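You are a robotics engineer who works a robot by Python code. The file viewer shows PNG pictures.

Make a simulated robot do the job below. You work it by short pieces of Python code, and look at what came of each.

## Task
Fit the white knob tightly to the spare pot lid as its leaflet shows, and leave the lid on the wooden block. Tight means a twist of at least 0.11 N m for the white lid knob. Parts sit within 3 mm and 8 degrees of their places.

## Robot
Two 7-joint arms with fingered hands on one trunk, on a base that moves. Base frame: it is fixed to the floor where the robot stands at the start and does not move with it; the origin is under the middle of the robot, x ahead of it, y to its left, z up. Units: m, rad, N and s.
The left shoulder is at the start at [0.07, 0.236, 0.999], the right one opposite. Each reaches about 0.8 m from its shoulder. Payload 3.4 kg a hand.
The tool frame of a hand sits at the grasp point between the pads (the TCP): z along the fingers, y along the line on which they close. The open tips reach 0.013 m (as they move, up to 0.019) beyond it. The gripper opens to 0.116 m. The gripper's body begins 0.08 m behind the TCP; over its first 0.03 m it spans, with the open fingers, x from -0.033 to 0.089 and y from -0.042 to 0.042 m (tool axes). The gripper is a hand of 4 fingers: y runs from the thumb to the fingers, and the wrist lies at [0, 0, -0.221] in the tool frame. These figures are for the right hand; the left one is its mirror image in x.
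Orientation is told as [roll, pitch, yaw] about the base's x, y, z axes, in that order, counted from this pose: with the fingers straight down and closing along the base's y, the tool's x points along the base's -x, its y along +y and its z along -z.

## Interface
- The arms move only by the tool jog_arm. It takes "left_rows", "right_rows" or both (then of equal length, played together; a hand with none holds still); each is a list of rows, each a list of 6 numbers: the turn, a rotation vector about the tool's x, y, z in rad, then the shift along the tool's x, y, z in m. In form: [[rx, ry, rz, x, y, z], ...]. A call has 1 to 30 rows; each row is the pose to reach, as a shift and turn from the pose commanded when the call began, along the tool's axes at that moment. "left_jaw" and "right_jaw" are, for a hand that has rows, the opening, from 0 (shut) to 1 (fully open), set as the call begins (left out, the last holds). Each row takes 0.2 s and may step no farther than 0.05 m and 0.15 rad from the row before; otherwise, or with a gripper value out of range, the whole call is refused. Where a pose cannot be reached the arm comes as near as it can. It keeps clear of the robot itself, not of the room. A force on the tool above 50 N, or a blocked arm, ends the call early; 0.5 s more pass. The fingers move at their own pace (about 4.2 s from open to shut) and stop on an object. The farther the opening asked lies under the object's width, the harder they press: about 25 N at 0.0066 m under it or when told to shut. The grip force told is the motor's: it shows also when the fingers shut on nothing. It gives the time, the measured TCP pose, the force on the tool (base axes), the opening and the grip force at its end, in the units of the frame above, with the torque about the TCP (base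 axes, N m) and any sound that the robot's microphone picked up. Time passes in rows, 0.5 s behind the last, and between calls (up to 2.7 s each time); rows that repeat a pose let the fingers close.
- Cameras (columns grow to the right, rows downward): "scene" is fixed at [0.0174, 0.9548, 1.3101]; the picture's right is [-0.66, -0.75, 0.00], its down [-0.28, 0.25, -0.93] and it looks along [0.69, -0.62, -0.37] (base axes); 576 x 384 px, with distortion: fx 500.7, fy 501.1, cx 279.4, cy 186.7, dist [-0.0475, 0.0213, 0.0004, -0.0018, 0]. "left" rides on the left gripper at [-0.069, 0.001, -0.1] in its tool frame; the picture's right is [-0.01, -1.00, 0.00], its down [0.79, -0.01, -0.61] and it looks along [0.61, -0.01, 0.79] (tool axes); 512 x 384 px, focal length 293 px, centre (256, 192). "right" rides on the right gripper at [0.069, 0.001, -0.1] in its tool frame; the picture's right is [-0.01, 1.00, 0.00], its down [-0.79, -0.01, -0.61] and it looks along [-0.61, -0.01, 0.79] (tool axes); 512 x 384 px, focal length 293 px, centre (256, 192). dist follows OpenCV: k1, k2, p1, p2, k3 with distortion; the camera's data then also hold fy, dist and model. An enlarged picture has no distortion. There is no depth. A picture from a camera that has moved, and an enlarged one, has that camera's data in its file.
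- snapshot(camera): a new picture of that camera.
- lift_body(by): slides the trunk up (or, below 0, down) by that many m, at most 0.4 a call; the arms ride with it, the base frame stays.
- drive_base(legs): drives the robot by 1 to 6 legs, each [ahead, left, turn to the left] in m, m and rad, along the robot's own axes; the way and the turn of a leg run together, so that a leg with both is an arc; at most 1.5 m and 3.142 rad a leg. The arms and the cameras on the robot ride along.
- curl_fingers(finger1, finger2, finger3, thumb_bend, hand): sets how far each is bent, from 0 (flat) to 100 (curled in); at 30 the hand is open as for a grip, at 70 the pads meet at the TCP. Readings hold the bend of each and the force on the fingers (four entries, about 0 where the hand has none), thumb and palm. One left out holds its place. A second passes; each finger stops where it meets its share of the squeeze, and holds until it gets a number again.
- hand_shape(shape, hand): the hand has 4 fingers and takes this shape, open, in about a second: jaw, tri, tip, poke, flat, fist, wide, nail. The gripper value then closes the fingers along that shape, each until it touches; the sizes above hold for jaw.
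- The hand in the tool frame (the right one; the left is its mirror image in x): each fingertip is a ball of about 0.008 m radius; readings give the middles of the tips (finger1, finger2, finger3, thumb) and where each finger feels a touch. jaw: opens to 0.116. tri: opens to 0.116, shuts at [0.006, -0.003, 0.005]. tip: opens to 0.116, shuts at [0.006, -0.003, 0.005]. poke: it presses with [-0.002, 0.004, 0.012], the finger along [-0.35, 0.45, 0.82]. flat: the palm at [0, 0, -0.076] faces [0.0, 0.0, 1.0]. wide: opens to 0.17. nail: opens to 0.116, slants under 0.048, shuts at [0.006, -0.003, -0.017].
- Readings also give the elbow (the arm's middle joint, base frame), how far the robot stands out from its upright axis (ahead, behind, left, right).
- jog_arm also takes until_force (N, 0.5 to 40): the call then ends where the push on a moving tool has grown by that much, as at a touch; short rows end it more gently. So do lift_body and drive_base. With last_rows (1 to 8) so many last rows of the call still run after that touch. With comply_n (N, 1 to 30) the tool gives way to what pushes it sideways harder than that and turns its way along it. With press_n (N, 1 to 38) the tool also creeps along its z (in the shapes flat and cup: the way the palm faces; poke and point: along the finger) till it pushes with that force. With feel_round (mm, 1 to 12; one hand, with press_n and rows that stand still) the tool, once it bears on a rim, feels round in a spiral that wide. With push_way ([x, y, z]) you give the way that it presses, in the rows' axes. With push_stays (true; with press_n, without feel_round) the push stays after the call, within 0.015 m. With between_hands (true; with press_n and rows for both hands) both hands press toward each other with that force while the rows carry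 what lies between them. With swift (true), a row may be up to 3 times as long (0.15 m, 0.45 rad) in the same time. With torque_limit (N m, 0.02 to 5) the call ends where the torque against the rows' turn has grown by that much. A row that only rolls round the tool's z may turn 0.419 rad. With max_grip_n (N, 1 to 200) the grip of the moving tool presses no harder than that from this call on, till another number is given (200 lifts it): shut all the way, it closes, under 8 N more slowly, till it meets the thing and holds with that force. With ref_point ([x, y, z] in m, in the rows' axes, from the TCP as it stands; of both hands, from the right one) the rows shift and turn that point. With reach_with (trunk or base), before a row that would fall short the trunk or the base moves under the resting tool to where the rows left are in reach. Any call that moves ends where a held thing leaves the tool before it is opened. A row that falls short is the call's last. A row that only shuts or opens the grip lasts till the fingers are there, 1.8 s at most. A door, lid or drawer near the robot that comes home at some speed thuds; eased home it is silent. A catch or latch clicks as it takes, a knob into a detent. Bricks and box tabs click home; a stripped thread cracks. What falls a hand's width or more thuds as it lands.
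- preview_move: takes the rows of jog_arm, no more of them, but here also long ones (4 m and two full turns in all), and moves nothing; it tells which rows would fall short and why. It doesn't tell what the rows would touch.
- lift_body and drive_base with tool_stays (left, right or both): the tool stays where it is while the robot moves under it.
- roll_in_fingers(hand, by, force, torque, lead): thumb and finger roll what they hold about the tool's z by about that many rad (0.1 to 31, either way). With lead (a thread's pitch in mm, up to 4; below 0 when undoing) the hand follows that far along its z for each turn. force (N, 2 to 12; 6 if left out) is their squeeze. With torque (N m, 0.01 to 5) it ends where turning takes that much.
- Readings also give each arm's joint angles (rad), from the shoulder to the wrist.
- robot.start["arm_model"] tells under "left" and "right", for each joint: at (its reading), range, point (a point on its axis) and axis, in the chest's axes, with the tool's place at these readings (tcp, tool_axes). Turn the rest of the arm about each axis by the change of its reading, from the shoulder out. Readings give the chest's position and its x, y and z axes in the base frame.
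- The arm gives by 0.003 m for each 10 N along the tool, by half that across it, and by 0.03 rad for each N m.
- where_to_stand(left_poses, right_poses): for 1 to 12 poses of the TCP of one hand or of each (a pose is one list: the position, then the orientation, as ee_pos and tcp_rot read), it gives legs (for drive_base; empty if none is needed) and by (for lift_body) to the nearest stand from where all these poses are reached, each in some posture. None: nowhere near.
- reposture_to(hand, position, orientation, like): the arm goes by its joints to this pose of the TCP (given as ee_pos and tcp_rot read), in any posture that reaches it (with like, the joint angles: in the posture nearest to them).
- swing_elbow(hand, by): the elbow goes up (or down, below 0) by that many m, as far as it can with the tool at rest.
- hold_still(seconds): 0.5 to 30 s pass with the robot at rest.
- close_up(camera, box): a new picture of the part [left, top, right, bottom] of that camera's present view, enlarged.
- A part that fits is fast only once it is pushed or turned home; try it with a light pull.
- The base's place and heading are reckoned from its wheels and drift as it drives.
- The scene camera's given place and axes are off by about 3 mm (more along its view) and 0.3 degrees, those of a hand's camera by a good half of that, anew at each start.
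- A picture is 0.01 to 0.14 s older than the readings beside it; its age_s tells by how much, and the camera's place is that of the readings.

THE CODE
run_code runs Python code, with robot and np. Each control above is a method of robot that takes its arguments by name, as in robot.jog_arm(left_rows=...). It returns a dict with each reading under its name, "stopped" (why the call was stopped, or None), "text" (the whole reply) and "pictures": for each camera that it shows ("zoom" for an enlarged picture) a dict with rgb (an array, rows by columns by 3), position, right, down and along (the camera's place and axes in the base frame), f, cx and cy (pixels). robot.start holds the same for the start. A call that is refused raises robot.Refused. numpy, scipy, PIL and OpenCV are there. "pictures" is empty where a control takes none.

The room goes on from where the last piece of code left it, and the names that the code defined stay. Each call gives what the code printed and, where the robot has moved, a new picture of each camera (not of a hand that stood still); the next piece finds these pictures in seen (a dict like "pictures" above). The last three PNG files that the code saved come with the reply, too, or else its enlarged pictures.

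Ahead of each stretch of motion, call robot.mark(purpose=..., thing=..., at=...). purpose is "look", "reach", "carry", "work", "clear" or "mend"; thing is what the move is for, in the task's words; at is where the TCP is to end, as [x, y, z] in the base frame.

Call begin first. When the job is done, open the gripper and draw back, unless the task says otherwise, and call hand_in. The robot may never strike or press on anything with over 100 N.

Request:
begin()

```text
The code runs in /workdir/runs/start0.
time: 0.0
left_ee_pos: [0.4654, 0.252, 1.1559]
left_tcp_rot: [0.0, 0.0, -0.001]
left_wrist_force: [0.0, -0.4, -0.7]
left_moment: [-0.01, 0.02, -0.02]
left_finger_gap: 0.1158
left_grasp_force: 0.1
left_shape: jaw
left_bend: [30.0, 30.0, 30.0, 30.0]
left_finger forces: [0.1, 0.0, 0.0, 0.0, 0.0, 0.0]
left_fingertips: [[-0.0195, 0.0663, 0.0046], [0.0189, 0.0657, 0.0043], [0.0187, -0.0662, 0.0051], [-0.0181, -0.0668, 0.005]]
left_joint angles: [2.7, 0.337, -2.464, 0.887, -0.588, 2.009, -1.292]
left_elbow: [0.2032, 0.3088, 1.2281]
right_ee_pos: [0.5001, -0.1633, 1.0924]
right_tcp_rot: [0.001, 0.002, 0.0]
right_wrist_force: [0.4, 0.3, 1.0]
right_moment: [0.0, 0.02, 0.01]
right_finger_gap: 0.116
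right_grasp_force: 0.0
right_shape: jaw
right_bend: [30.0, 30.0, 30.0, 30.0]
right_finger forces: [0.1, 0.1, 0.1, 0.0, 0.1, 0.0]
right_fingertips: [[0.0195, 0.0655, 0.0048], [-0.0186, 0.0657, 0.0044], [-0.0187, -0.066, 0.0047], [0.0191, -0.0665, 0.005]]
right_joint angles: [2.307, 0.38, -1.765, 0.991, -1.031, 2.011, 2.238]
right_elbow: [0.2723, -0.3116, 1.1728]
trunk travel left (down, up): [-0.505, 0.435]
robot x, y, heading: [0.0008, 0.0016, 0.001]
stands out: [0.561, 0.263, 0.382, 0.382]
chest position: [0.0026, 0.0009, 0.999]
chest axes: [[1.0, 0.0, -0.0028], [0.0, 1.0, -0.0002], [0.0028, 0.0002, 1.0]]
at 0 s; pictures: scene, right, left
```

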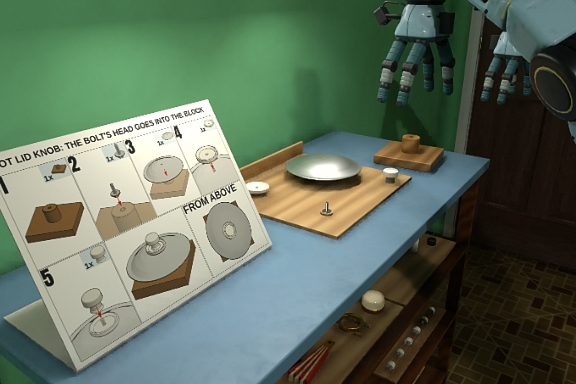

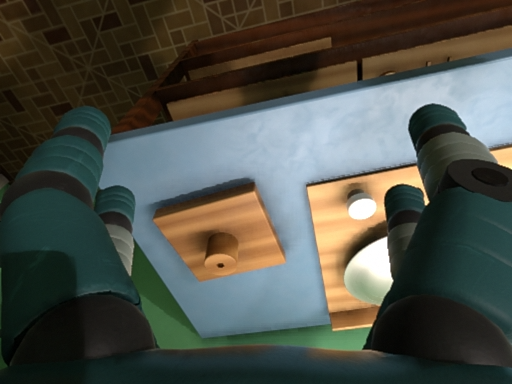

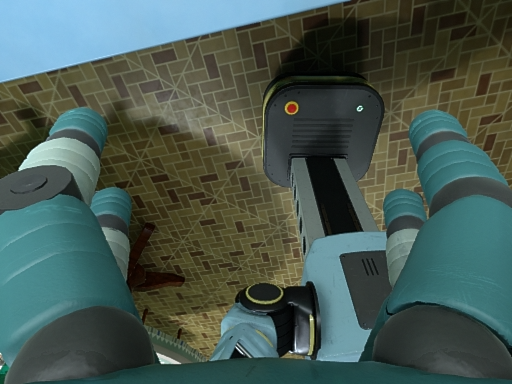

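```python
from PIL import Image
import cv2
def save(p,name): Image.fromarray(np.asarray(p['rgb']).astype('uint8')).save(name)
r=robot.close_up(camera='scene',box=[0,90,280,290]); z=r['pictures']['zoom']; save(z,'a.png'); print(z['rgb'].shape,{k:v for k,v in z.items() if k!='rgb'})
r=robot.close_up(camera='scene',box=[0,190,280,380]); save(r['pictures']['zoom'],'b.png')
r=robot.close_up(camera='scene',box=[230,110,460,250]); save(r['pictures']['zoom'],'c.png')
print(r['text'])
print(robot.start.keys())
print(robot.start['arm_model'])
for k,p in robot.start['pictures'].items(): print(k,{a:b for a,b in p.items() if a!='rgb'})
```

```text
(384, 576, 3) {'position': array([0.0174, 0.9548, 1.3101]), 'right': array([-0.6648, -0.747 ,  0.    ]), 'down': array([-0.279 ,  0.2483, -0.9276]), 'along': array([ 0.693 , -0.6167, -0.3735]), 'f': 950.3, 'cx': 555.3, 'cy': 185.7, 'age_s': 0.042}
2.49 times; it has an f, cx and cy of its own
dict_keys(['stopped', 'text', 'time', 'left_ee_pos', 'left_tcp_rot', 'left_wrist_force', 'left_moment', 'left_finger_gap', 'left_grasp_force', 'left_shape', 'left_bend', 'left_finger forces', 'left_fingertips', 'left_joint angles', 'left_elbow', 'right_ee_pos', 'right_tcp_rot', 'right_wrist_force', 'right_moment', 'right_finger_gap', 'right_grasp_force', 'right_shape', 'right_bend', 'right_finger forces', 'right_fingertips', 'right_joint angles', 'right_elbow', 'trunk travel left (down, up)', 'robot x, y, heading', 'stands out', 'chest position', 'chest axes', 'pictures', 'arm_model'])
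{'left': {'at': [2.69933, 0.33755, -2.46353, 0.88628, -0.58818, 2.00905, -1.29154], 'range': [[-1.15192, 2.96706], [-0.40143, 2.56563], [-2.56563, 2.56563], [0.03491, 2.51327], [-2.86234, 2.86234], [-2.00713, 2.00713], [-3.00197, 3.00197]], 'point': [[0.0672, 0.169, 0.0003], [0.0672, 0.2359, 0.0003], [0.1001, 0.2631, 0.0704], [0.1997, 0.3095, 0.2298], [0.2786, 0.3034, 0.293], [0.4578, 0.2519, 0.3815], [0.4581, 0.2519, 0.3265]], 'axis': [[0.0, -1.0, -0.0002], [-0.905, -0.0001, 0.4254], [-0.4014, -0.3311, -0.854], [0.4579, 0.7349, -0.5002], [-0.8683, 0.2492, -0.4288], [0.2753, 0.9614, 0.0013], [-0.0051, 0.0001, 1.0]], 'slides': [False, False, False, False, False, False, False], 'tcp': [0.459, 0.2519, 0.1601], 'tool_axes': [[-1.0, -0.0005, -0.0051], [-0.0005, 1.0, -0.0001], [0.0051, -0.0001, -1.0]]}, 'right': {'at': [2.30663, 0.37978, -1.76453, 0.991, -1.03079, 2.00992, 2.23716], 'range': [[-1.15192, 2.96706], [-0.40143, 2.56563], [-2.56563, 2.56563], [0.03491, 2.51327], [-2.86234, 2.86234], [-2.00713, 2.00713], [-3.00197, 3.00197]], 'point': [[0.0672, -0.1694, 0.0003], [0.0672, -0.2363, 0.0002], [0.1235, -0.2667, 0.0515], [0.2664, -0.3116, 0.1742], [0.3456, -0.2805, 0.2292], [0.492, -0.1651, 0.3176], [0.4923, -0.165, 0.2626]], 'axis': [[0.0, -1.0, -0.0002], [0.6733, 0.0001, -0.7393], [0.6866, -0.3709, 0.6253], [-0.608, 0.1787, 0.7736], [0.7097, 0.5592, 0.4286], [-0.618, 0.7862, -0.0026], [0.0045, 0.0003, -1.0]], 'slides': [False, False, False, False, False, False, False], 'tcp': [0.493, -0.165, 0.0962], 'tool_axes': [[-1.0, 0.0001, -0.0045], [0.0001, 1.0, 0.0003], [0.0045, 0.0003, -1.0]]}}
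scene {'position': array([0.0174, 0.9548, 1.3101]), 'right': array([-0.6648, -0.747 ,  0.    ]), 'down': array([-0.279 ,  0.2483, -0.9276]), 'along': array([ 0.693 , -0.6167, -0.3735]), 'f': 500.7, 'cx': 279.4, 'cy': 186.7, 'fy': 501.1, 'dist': array([-0.0475,  0.0213,  0.0004, -0.0018,  0.    ]), 'model': 'radial', 'age_s': 0.042}
right {'position': array([ 0.4309, -0.1637,  1.1929]), 'right': array([ 1.09e-02,  1.00e+00, -6.00e-04]), 'down': array([ 0.7952, -0.0083,  0.6062]), 'along': array([ 0.6062, -0.0071, -0.7952]), 'f': 293.3, 'cx': 256.0, 'cy': 192.0, 'age_s': 0.035}
left {'position': array([0.5343, 0.2532, 1.2563]), 'right': array([ 0.0091, -1.    ,  0.    ]), 'down': array([-0.7947, -0.0073,  0.6069]), 'along': array([-0.6069, -0.0055, -0.7947]), 'f': 293.3, 'cx': 256.0, 'cy': 192.0, 'age_s': 0.054}
at 0 s; pictures: a.png, b.png, c.png
```

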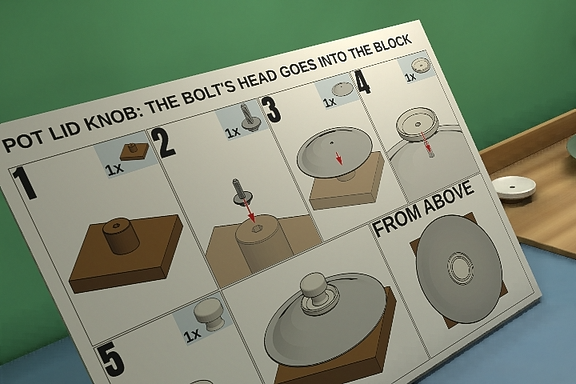

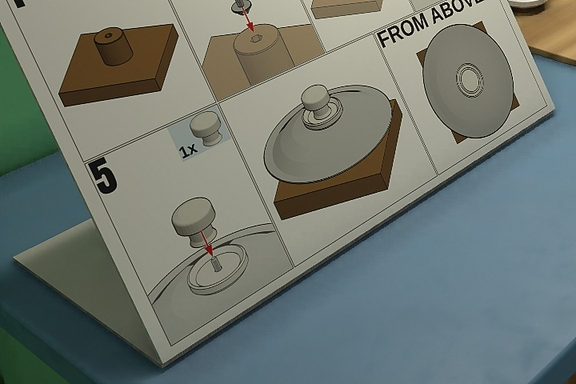

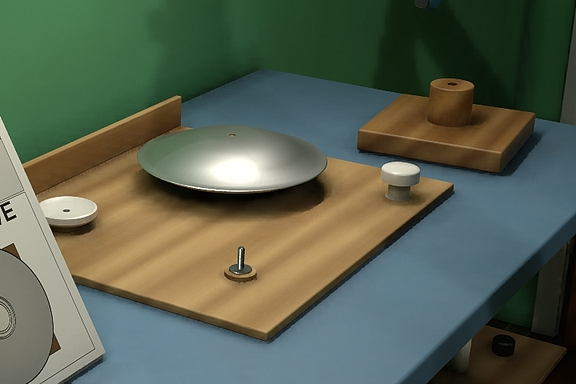

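```python
def zoom(cam,box,name=None,scale=2):
    r=robot.close_up(camera=cam,box=[int(b) for b in box]); z=r['pictures']['zoom']
    if name:
        im=Image.fromarray(np.asarray(z['rgb']).astype('uint8')); im=im.resize((im.width*scale,im.height*scale),Image.BICUBIC); im.save(name)
    return z
zoom('scene',[60,135,156,235],'a.png')
zoom('scene',[140,110,240,205],'b.png')
zoom('scene',[40,235,200,345],'c.png')
```

```text
at 0 s; pictures: a.png, b.png, c.png
```

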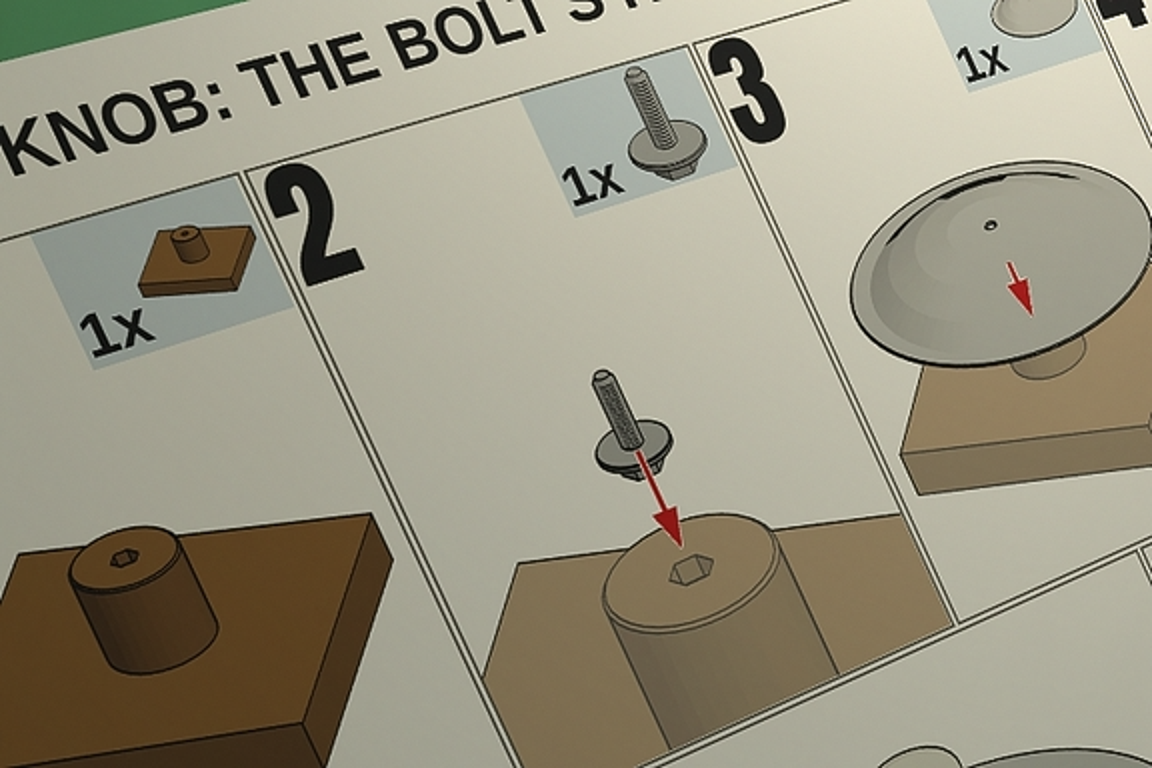

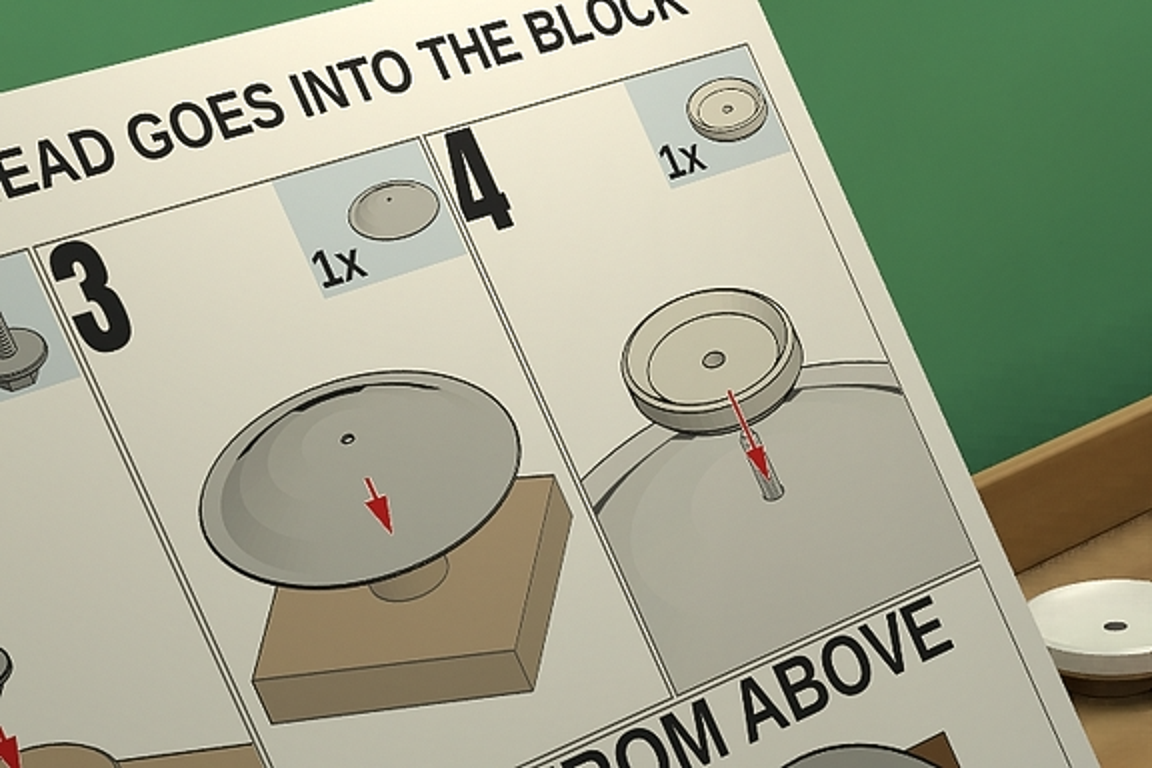

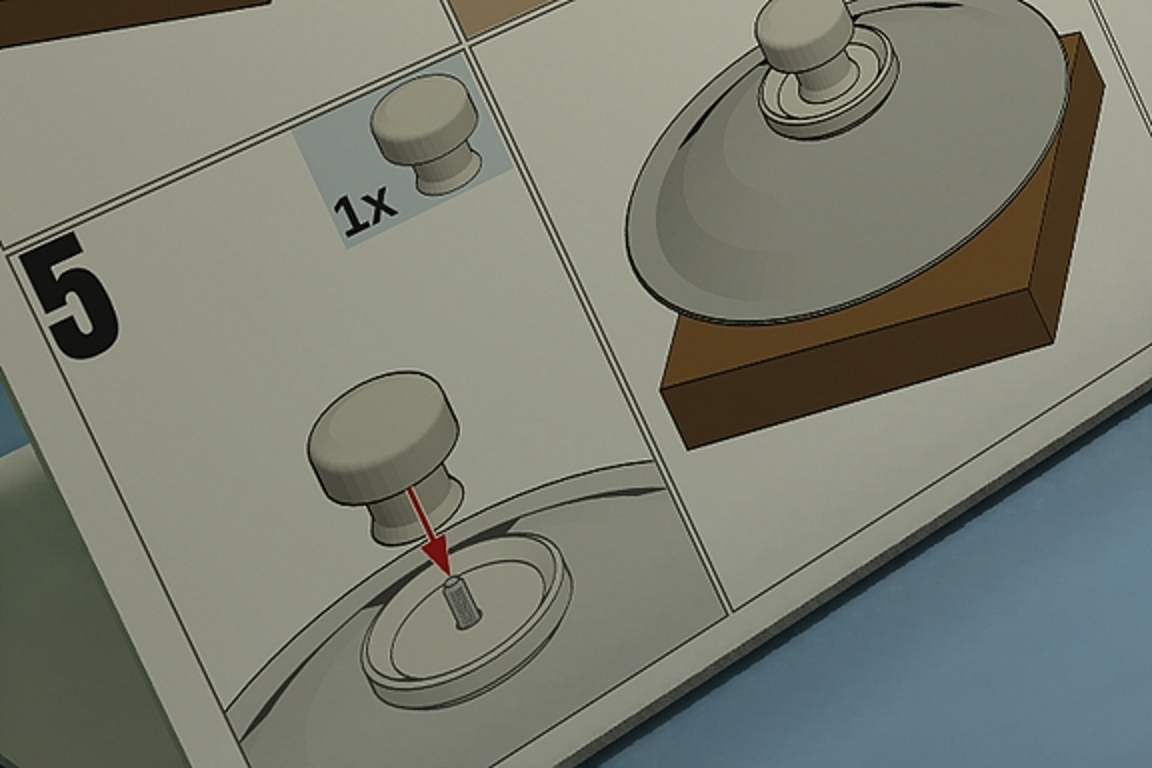

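```python
zb=zoom('scene',[297,190,357,230],'a.png')
zd=zoom('scene',[228,168,288,208],'b.png')
zk=zoom('scene',[361,155,421,195],'c.png')
```

```text
at 0 s; pictures: a.png, b.png, c.png
```

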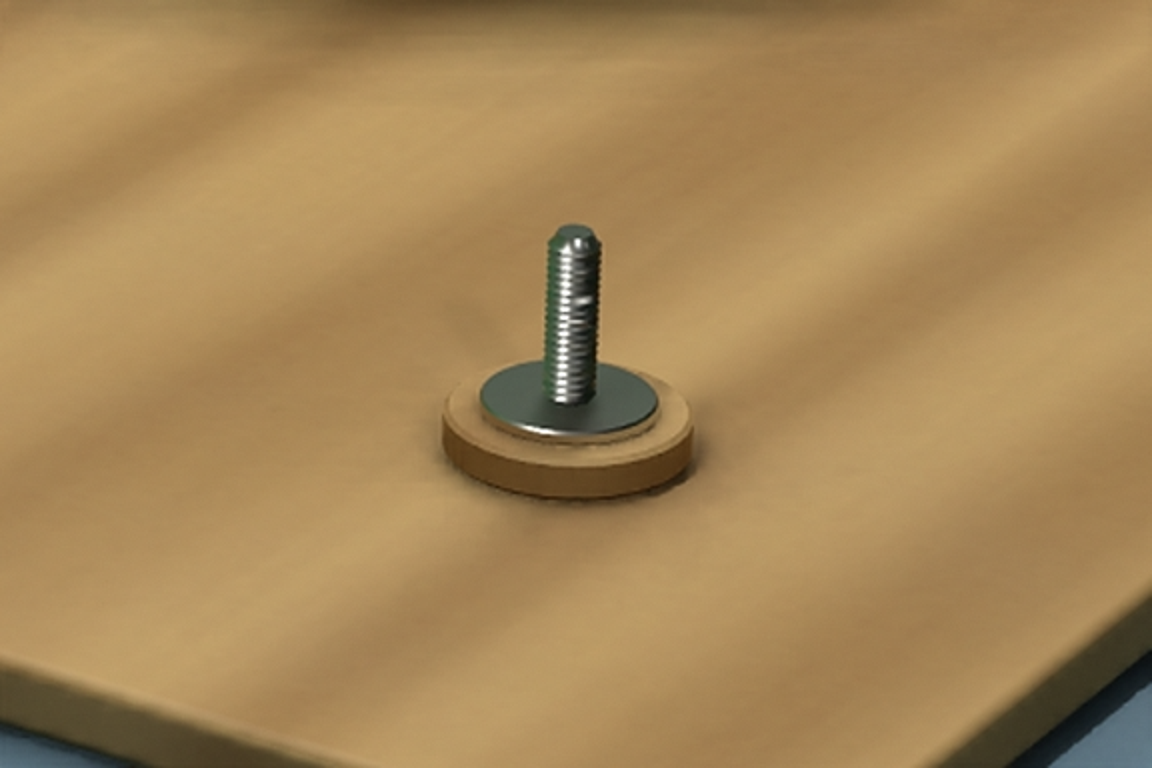

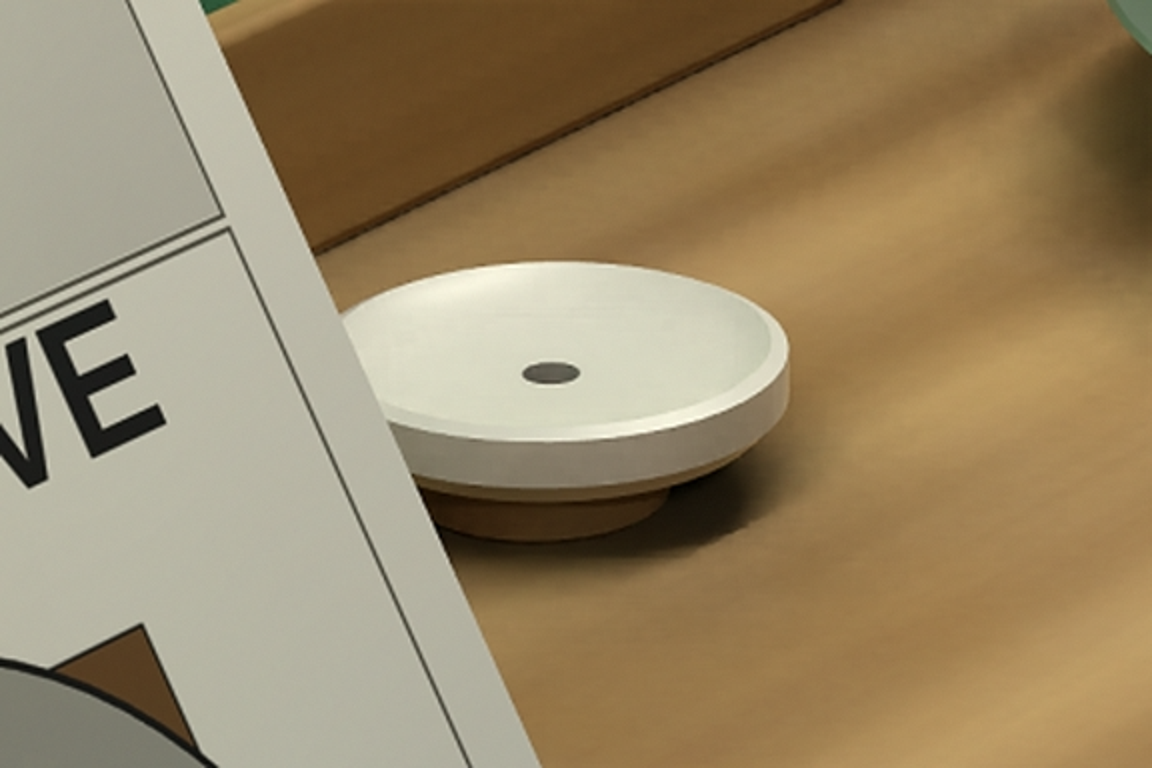

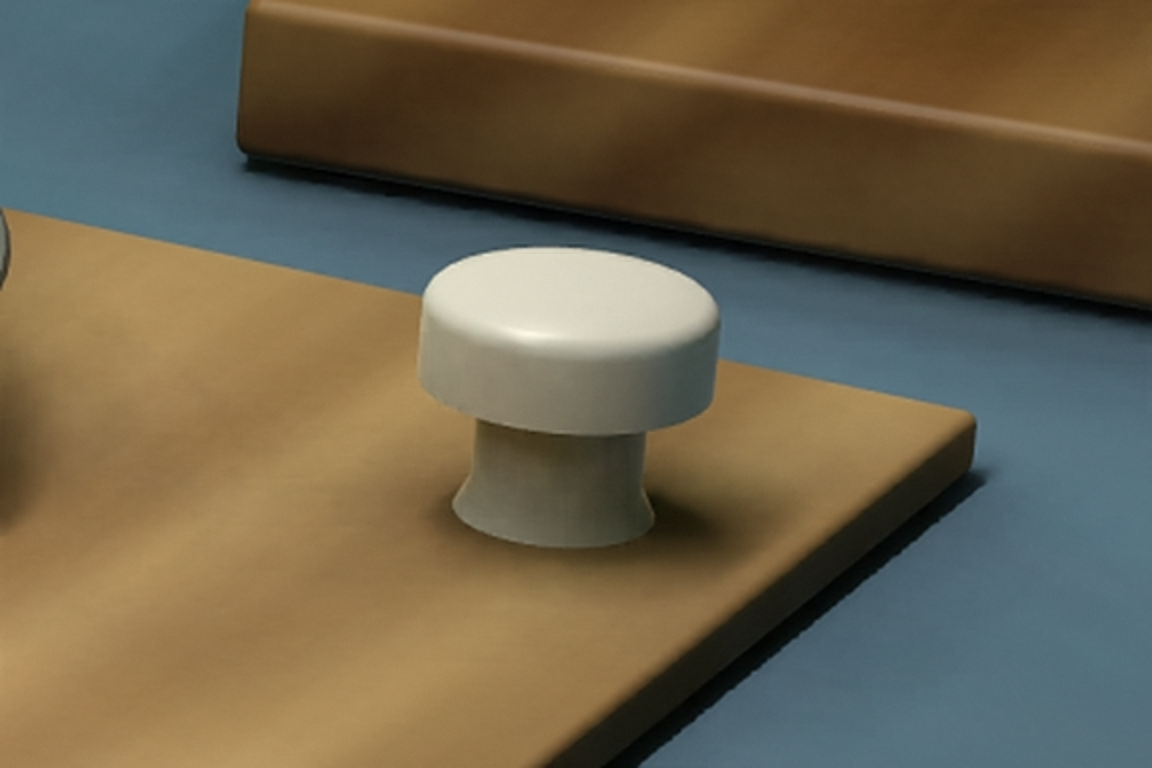

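```python
zl=zoom('scene',[279,139,369,199],'a.png')
zB=zoom('scene',[365,122,455,182],'b.png')
zBr=zoom('right',[181,225,261,285],'c.png')
for z in (zb,zd,zk,zl,zB,zBr): print({k:v for k,v in z.items() if k in('f','cx','cy')})
```

```text
{'f': 4789.8, 'cx': -168.5, 'cy': -31.5}
{'f': 4810.2, 'cx': 493.4, 'cy': 179.7}
{'f': 4756.2, 'cx': -776.4, 'cy': 303.4}
{'f': 3193.2, 'cx': 2.6, 'cy': 305.0}
{'f': 3160.5, 'cx': -541.8, 'cy': 412.3}
{'f': 1877.4, 'cx': 480.0, 'cy': -211.2}
at 0 s; pictures: a.png, b.png, c.png
```

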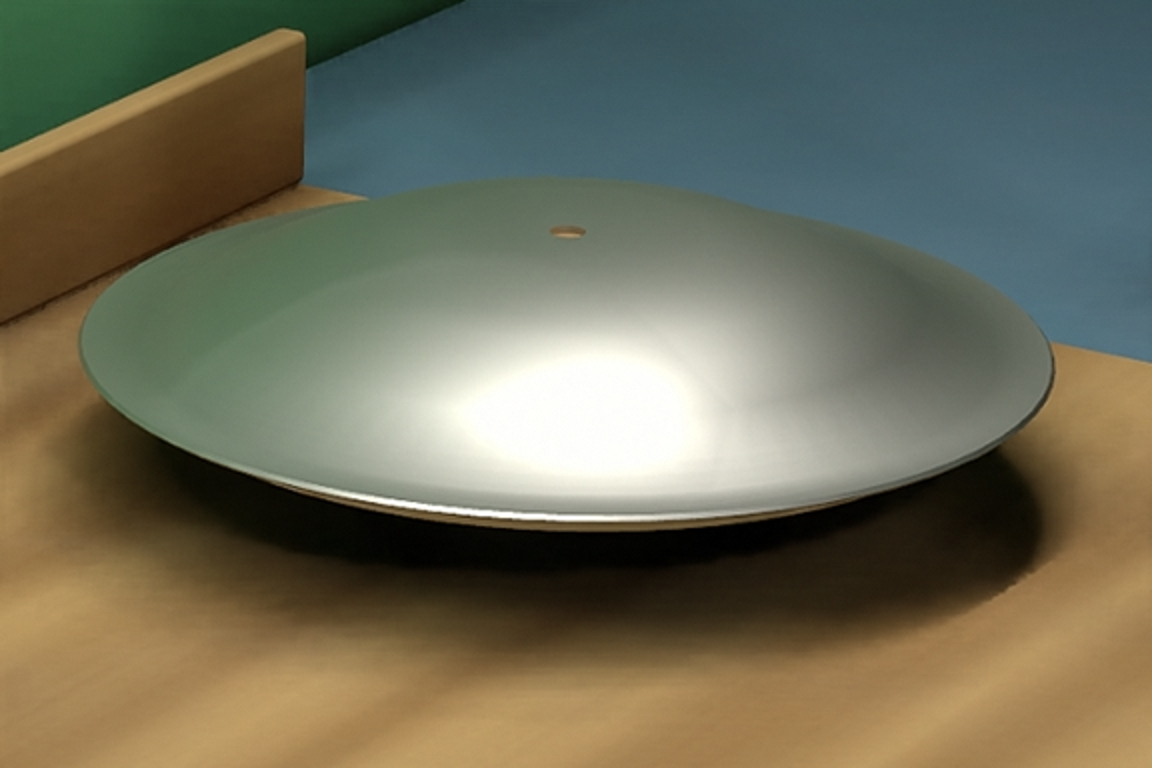

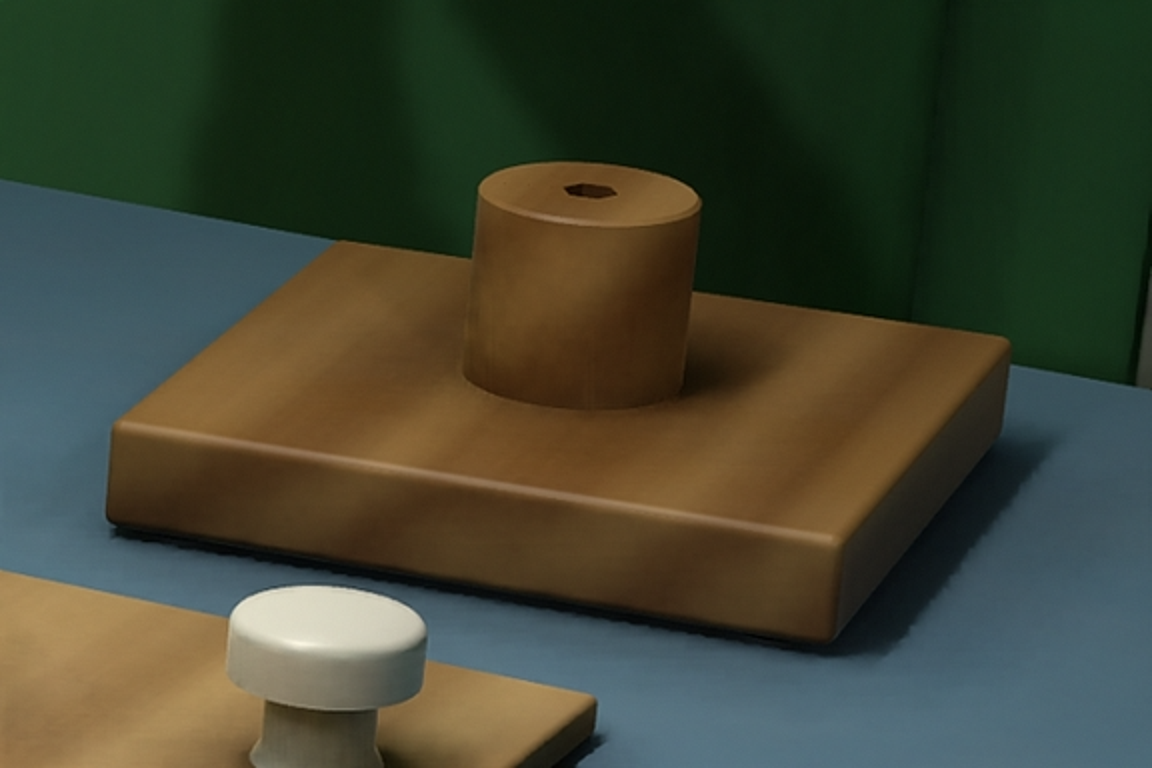

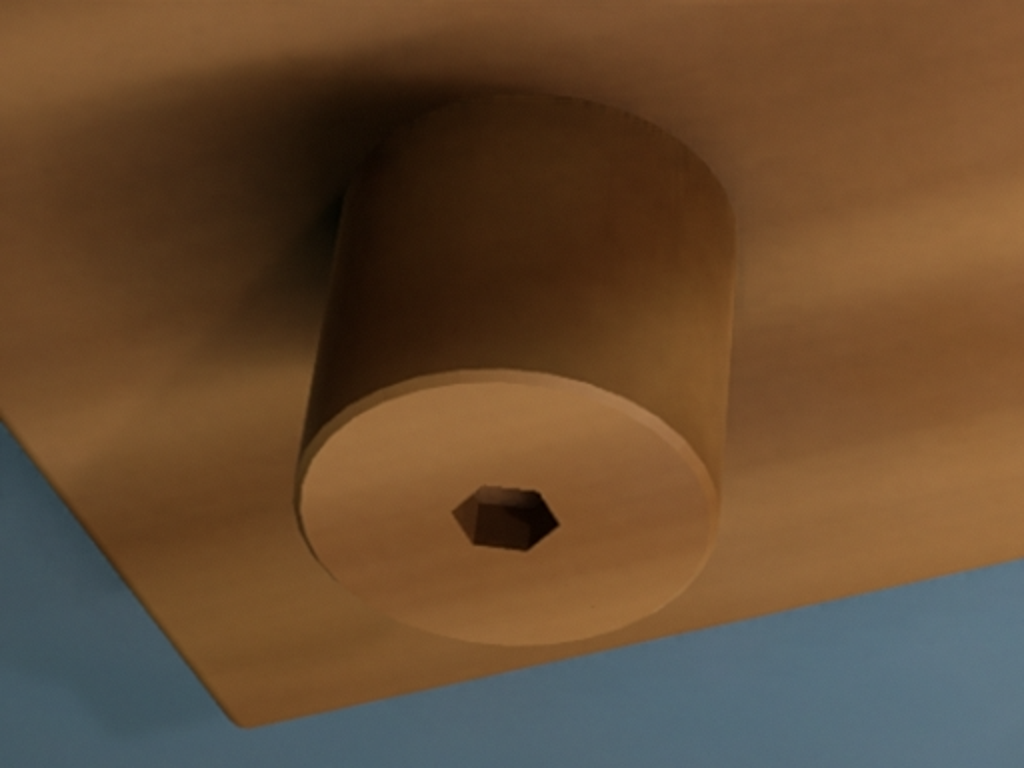

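```python
zkr=zoom('right',[321,172,401,232],'a.png')
zlr=zoom('right',[290,200,450,340],'b.png')
zBr2=zoom('right',[140,172,300,292],'c.png')
for z in (zkr,zlr,zBr2): print({k:v for k,v in z.items() if k in('f','cx','cy')})
```

```text
{'f': 1877.4, 'cx': -416.0, 'cy': 128.0}
{'f': 804.6, 'cx': -56.7, 'cy': -21.9}
{'f': 938.7, 'cx': 371.2, 'cy': 64.0}
at 0 s; pictures: a.png, b.png, c.png
```

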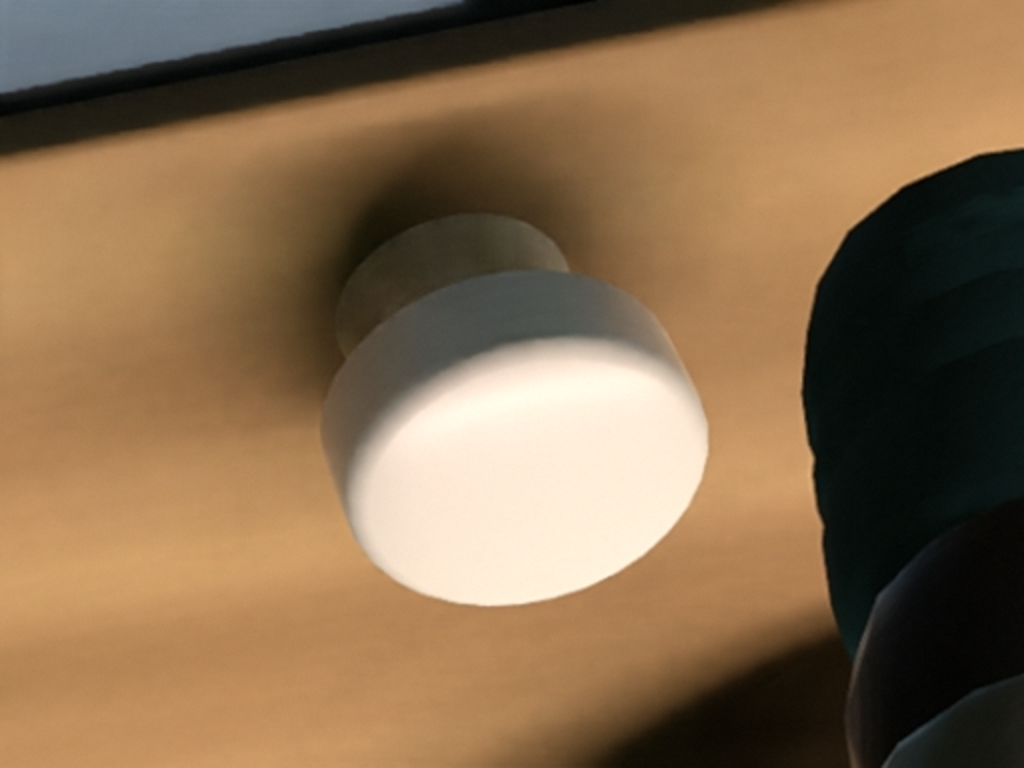

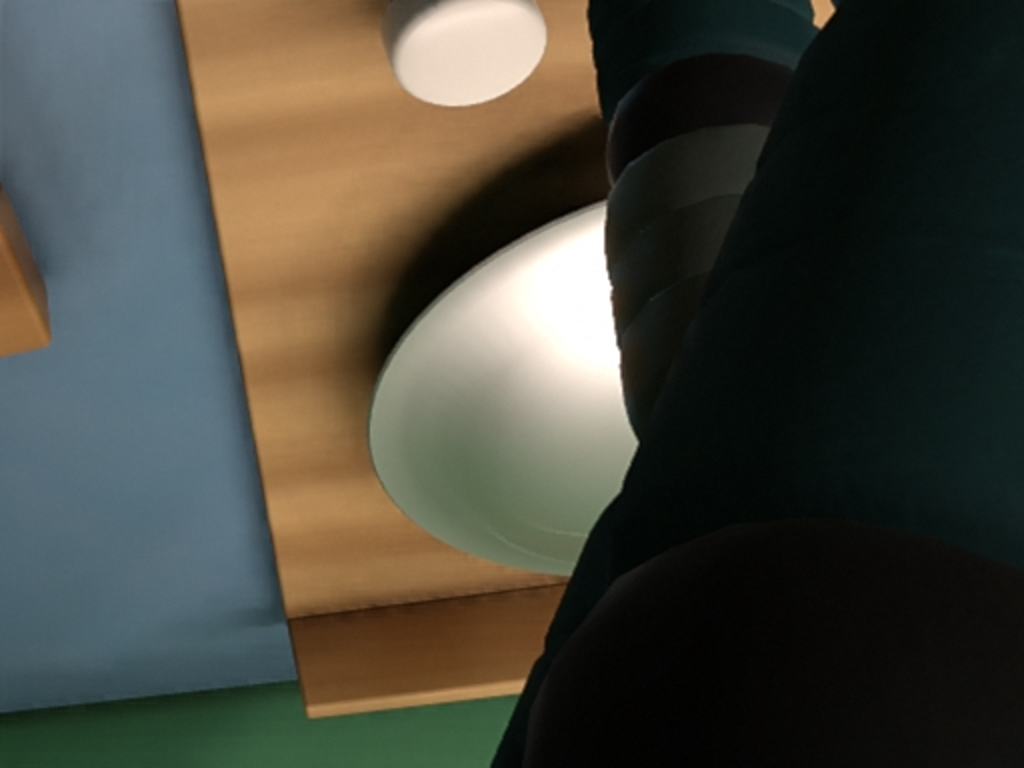

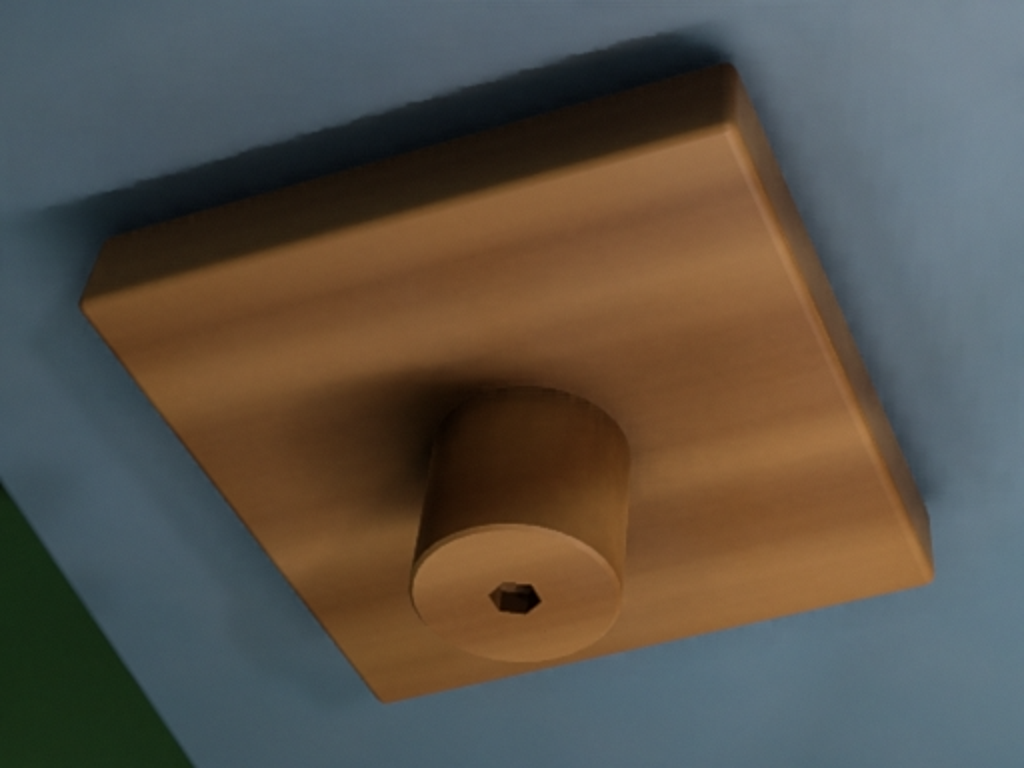

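```python
np.set_printoptions(precision=4,suppress=True)
def ray(p,u,v,s=2):
    u=u/s; v=v/s
    d=np.array(p['along'])+np.array(p['right'])*(u-p['cx'])/p['f']+np.array(p['down'])*(v-p['cy'])/p.get('fy',p['f'])
    return np.array(p['position'],float),d/np.linalg.norm(d)
def tri(*rs):
    A=np.zeros((3,3));b=np.zeros(3)
    for o,d in rs:
        M=np.eye(3)-np.outer(d,d);A+=M;b+=M@o
    x=np.linalg.solve(A,b)
    return x,[np.linalg.norm((np.eye(3)-np.outer(d,d))@(x-o)) for o,d in rs]
def onz(r,z):
    o,d=r; return o+d*(z-o[2])/d[2]
def proj(p,X,s=2):
    X=np.atleast_2d(X)-np.array(p['position'])
    w=X@np.array(p['along'])
    return np.stack([(X@np.array(p['right'])/w*p['f']+p['cx'])*s,(X@np.array(p['down'])/w*p.get('fy',p['f'])+p['cy'])*s],1)
print('socket',tri(ray(zB,590,190),ray(zBr,506,518)))
print('knobtop',tri(ray(zk,571,297),ray(zkr,530,478)))
print('block corner near-left top',tri(ray(zB,836,541),ray(zBr2,729,128)))
print('block corner near-left bottom',tri(ray(zB,832,643),ray(zBr2,730,64)))
print('block corner near-right top',tri(ray(zB,1008,340),ray(zBr2,82,303)))
print('block corner far-left top',tri(ray(zB,115,423),ray(zBr2,932,580)))
print('block corner far-right top',tri(ray(zB,337,241),ray(zBr2,383,702)))
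print('back rail corner top',tri(ray(zl,302,34),ray(zlr,307,708)))
print('back rail corner bottom',tri(ray(zl,302,183),ray(zlr,288,618)))
```

```text
socket (array([ 0.7787, -0.2195,  0.9167]), [np.float64(0.0016205679075028704), np.float64(0.0016205679075032135)])
knobtop (array([ 0.6978, -0.0197,  0.8866]), [np.float64(0.0014600421988531624), np.float64(0.0014600421988532127)])
block corner near-left top (array([ 0.6776, -0.169 ,  0.8727]), [np.float64(0.002147291985806294), np.float64(0.0021472919858065657)])
block corner near-left bottom (array([ 0.6759, -0.1689,  0.8508]), [np.float64(0.001862182760209452), np.float64(0.0018621827602095234)])
block corner near-right top (array([ 0.7287, -0.3202,  0.8719]), [np.float64(0.0029069247610145122), np.float64(0.0029069247610143275)])
block corner far-left top (array([ 0.8266, -0.1181,  0.8731]), [np.float64(0.0014717767320087997), np.float64(0.0014717767320087697)])
block corner far-right top (array([ 0.8794, -0.2696,  0.8723]), [np.float64(0.001806003506088511), np.float64(0.0018060035060884427)])
back rail corner top (array([ 1.0079, -0.0165,  0.892 ]), [np.float64(0.0003832913495698741), np.float64(0.0003832913495702924)])
back rail corner bottom (array([ 1.0072, -0.0166,  0.857 ]), [np.float64(0.00023859878220962527), np.float64(0.00023859878220960592)])
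at 0 s; pictures: none, as the robot has not moved
```

```python
from scipy.optimize import least_squares
def fitcirc(obs,x0,fixz=None):
    def res(x):
        z=x[2] if fixz is None else fixz
        out=[]
        for p,pts in obs:
            for u,v in pts:
                P=onz(ray(p,u,v),z); out.append(np.linalg.norm(P[:2]-x[:2])-x[3])
        if fixz is not None: out.append(x[2]-fixz)
        return np.array(out)*1000
    s=least_squares(res,x0); return s.x,np.round(s.fun,2)
lid_s=[(79,340),(100,290),(160,248),(1054,366),(1020,305),(940,262),(1030,418),(950,467),(800,504),(600,520),(400,505),(250,474),(130,420)]
lid_r=[(605,200),(520,236),(440,295),(385,365),(369,430),(385,490),(440,540),(500,564),(565,575)]
print(fitcirc([(zl,lid_s),(zlr,lid_r)],[0.82,0.05,0.88,0.09]))
for z in (0.857,0.863,0.866): print('bolt flange',z,fitcirc([(zb,[(481,396),(658,397),(570,433),(520,427),(620,427),(510,371),(630,371)])],[0.6,0.1,z,0.01],z)[0])
print('holder bottom',fitcirc([(zb,[(443,447),(693,450),(570,499),(490,487),(650,487)])],[0.6,0.1,z,0.01],0.857))
print('disc stand bottom',fitcirc([(zd,[(435,525),(480,537),(540,542),(600,535),(650,515),(668,492)])],[0.8,0.3,z,0.01],0.857))
for z in (0.87,0.875,0.88,0.885): print('disc top',fitcirc([(zd,[(345,312),(420,278),(555,261),(690,281),(760,312),(789,350),(760,393),(680,427),(555,441),(450,435),(392,421)])],[0.8,0.3,z,0.03],z)[0],onz(ray(zd,551,373),z-0.005))
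print('knob base',fitcirc([(zk,[(452,505),(480,532),(555,547),(620,539),(655,515)]),(zkr,[(336,325),(350,275),(400,232),(470,213),(530,225),(565,260)])],[0.7,0,0.857,0.01]))
print('knob head lower',fitcirc([(zk,[(419,375),(450,410),(520,430),(570,435),(650,431),(700,413),(715,390)]),(zkr,[(322,430),(340,370),(400,310),(470,277),(540,270),(600,282),(650,315)])],[0.7,0,0.877,0.02]))
```

```text
(array([0.8376, 0.0762, 0.885 , 0.0969]), array([-0.47,  0.76,  2.27, -0.77,  0.15, -0.76, -1.02, -0.82, -1.39,
       -0.42, -0.46,  0.47,  0.25,  2.14,  2.57,  1.16,  0.2 , -0.83,
       -0.81, -0.85, -0.7 , -0.66]))
bolt flange 0.857 [-53.4151  20.7457   0.857   57.8613]
bolt flange 0.863 [-66.8859  25.8756   0.863   72.2641]
bolt flange 0.866 [-54.2125  21.0609   0.866   58.7012]
holder bottom (array([0.6771, 0.2325, 0.857 , 0.014 ]), array([-0.2 ,  0.19, -0.03,  0.32, -0.29,  0.  ]))
disc stand bottom (array([-128.5483,   50.9861,    0.857 ,  138.9805]), array([ 5.12, -0.31, -4.29, -4.74, -0.93,  5.16,  0.  ]))
disc top [0.8719 0.2663 0.87   0.0293] [0.8757 0.2631 0.865 ]
disc top [0.8622 0.2742 0.875  0.029 ] [0.866  0.2708 0.87  ]
disc top [0.8525 0.282  0.88   0.0287] [0.8564 0.2786 0.875 ]
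disc top [0.8427 0.2898 0.885  0.0283] [0.8467 0.2864 0.88  ]
knob base (array([ 0.6977, -0.0204,  0.8583,  0.0144]), array([-0.05,  0.64, -0.25, -2.47, -2.72, -0.69,  1.03,  1.91,  1.91,
        1.05, -0.36]))
knob head lower (array([ 0.6976, -0.0202,  0.8759,  0.0201]), array([-0.26,  0.66,  0.2 , -0.46, -1.46, -2.38, -2.35, -0.54,  0.67,
        1.55,  2.01,  1.55,  0.87, -0.08]))
at 0 s; pictures: none, as the robot has not moved
```

```python
S=robot.start['pictures']
print('bolt', [fitcirc([(zb,[(481,396),(658,397),(570,433),(520,427),(620,427),(510,371),(630,371)])],[0.677,0.232,z,0.01],z)[0] for z in (0.862,0.864)])
o,d=ray(zb,574,231); t=np.dot(np.array([0.6771,0.2325])-o[:2],d[:2])/np.dot(d[:2],d[:2]); print('bolt tip',o+t*d, 'dia',t*54/2/zb['f'])
o,d=ray(zl,568,231); t=np.dot(np.array([0.8376,0.0762])-o[:2],d[:2])/np.dot(d[:2],d[:2]); print('lid hole',o+t*d,'dia',t*36/2/zl['f'])
print('disc stand bottom',fitcirc([(zd,[(435,525),(480,537),(540,542),(600,535),(650,515),(668,492)])],[0.86,0.275,0.857,0.015],0.857))
for uv in [(110,140),(300,97),(510,56)]: print('edge',onz(ray(S['right'],*uv,s=1),0.848))
for uv in [(0,81),(200,35),(345,2)]: print('edgeL',onz(ray(S['left'],*uv,s=1),0.848))
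for uv in [(202,337),(330,325)]: print('back edge',onz(ray(S['right'],*uv,s=1),0.848))
for z in (0.05,0.2,0.3):
  for uv in [(320,74),(320,82),(263,120),(384,120)]: print('base',onz(ray(S['left'],*uv,s=1),z))
zoom('scene',[360,0,480,110],'a.png')
zoom('scene',[260,150,576,384],'b.png')
zoom('left',[200,0,450,250],'c.png')
```

```text
bolt [array([0.6784, 0.2307, 0.862 , 0.0098]), array([0.6755, 0.2339, 0.864 , 0.0097])]
bolt tip [0.6771 0.2325 0.8832] dia 0.006016409370563649
lid hole [0.8376 0.0762 0.9088] dia 0.007142902774817383
disc stand bottom (array([0.8625, 0.2761, 0.857 , 0.0159]), array([ 0.1 , -0.19,  0.06,  0.08, -0.04, -0.01,  0.  ]))
edge [ 0.6066 -0.3561  0.848 ]
edge [ 0.5527 -0.1131  0.848 ]
edge [0.51   0.1126 0.848 ]
edgeL [0.4091 0.6    0.848 ]
edgeL [0.4675 0.3223 0.848 ]
edgeL [0.5036 0.1486 0.848 ]
back edge [ 1.1252 -0.2997  0.848 ]
back edge [ 1.0734 -0.0037  0.848 ]
base [ 0.2031 -0.0032  0.05  ]
base [ 0.1722 -0.0075  0.05  ]
base [0.0082 0.218  0.05  ]
base [ 0.013  -0.3094  0.05  ]
base [0.2443 0.0287 0.2   ]
base [0.2172 0.0249 0.2   ]
base [0.0736 0.2223 0.2   ]
base [ 0.0778 -0.2394  0.2   ]
base [0.2718 0.05   0.3   ]
base [0.2472 0.0465 0.3   ]
base [0.1172 0.2253 0.3   ]
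base [ 0.121  -0.1928  0.3   ]
at 0 s; pictures: a.png, b.png, c.png
```

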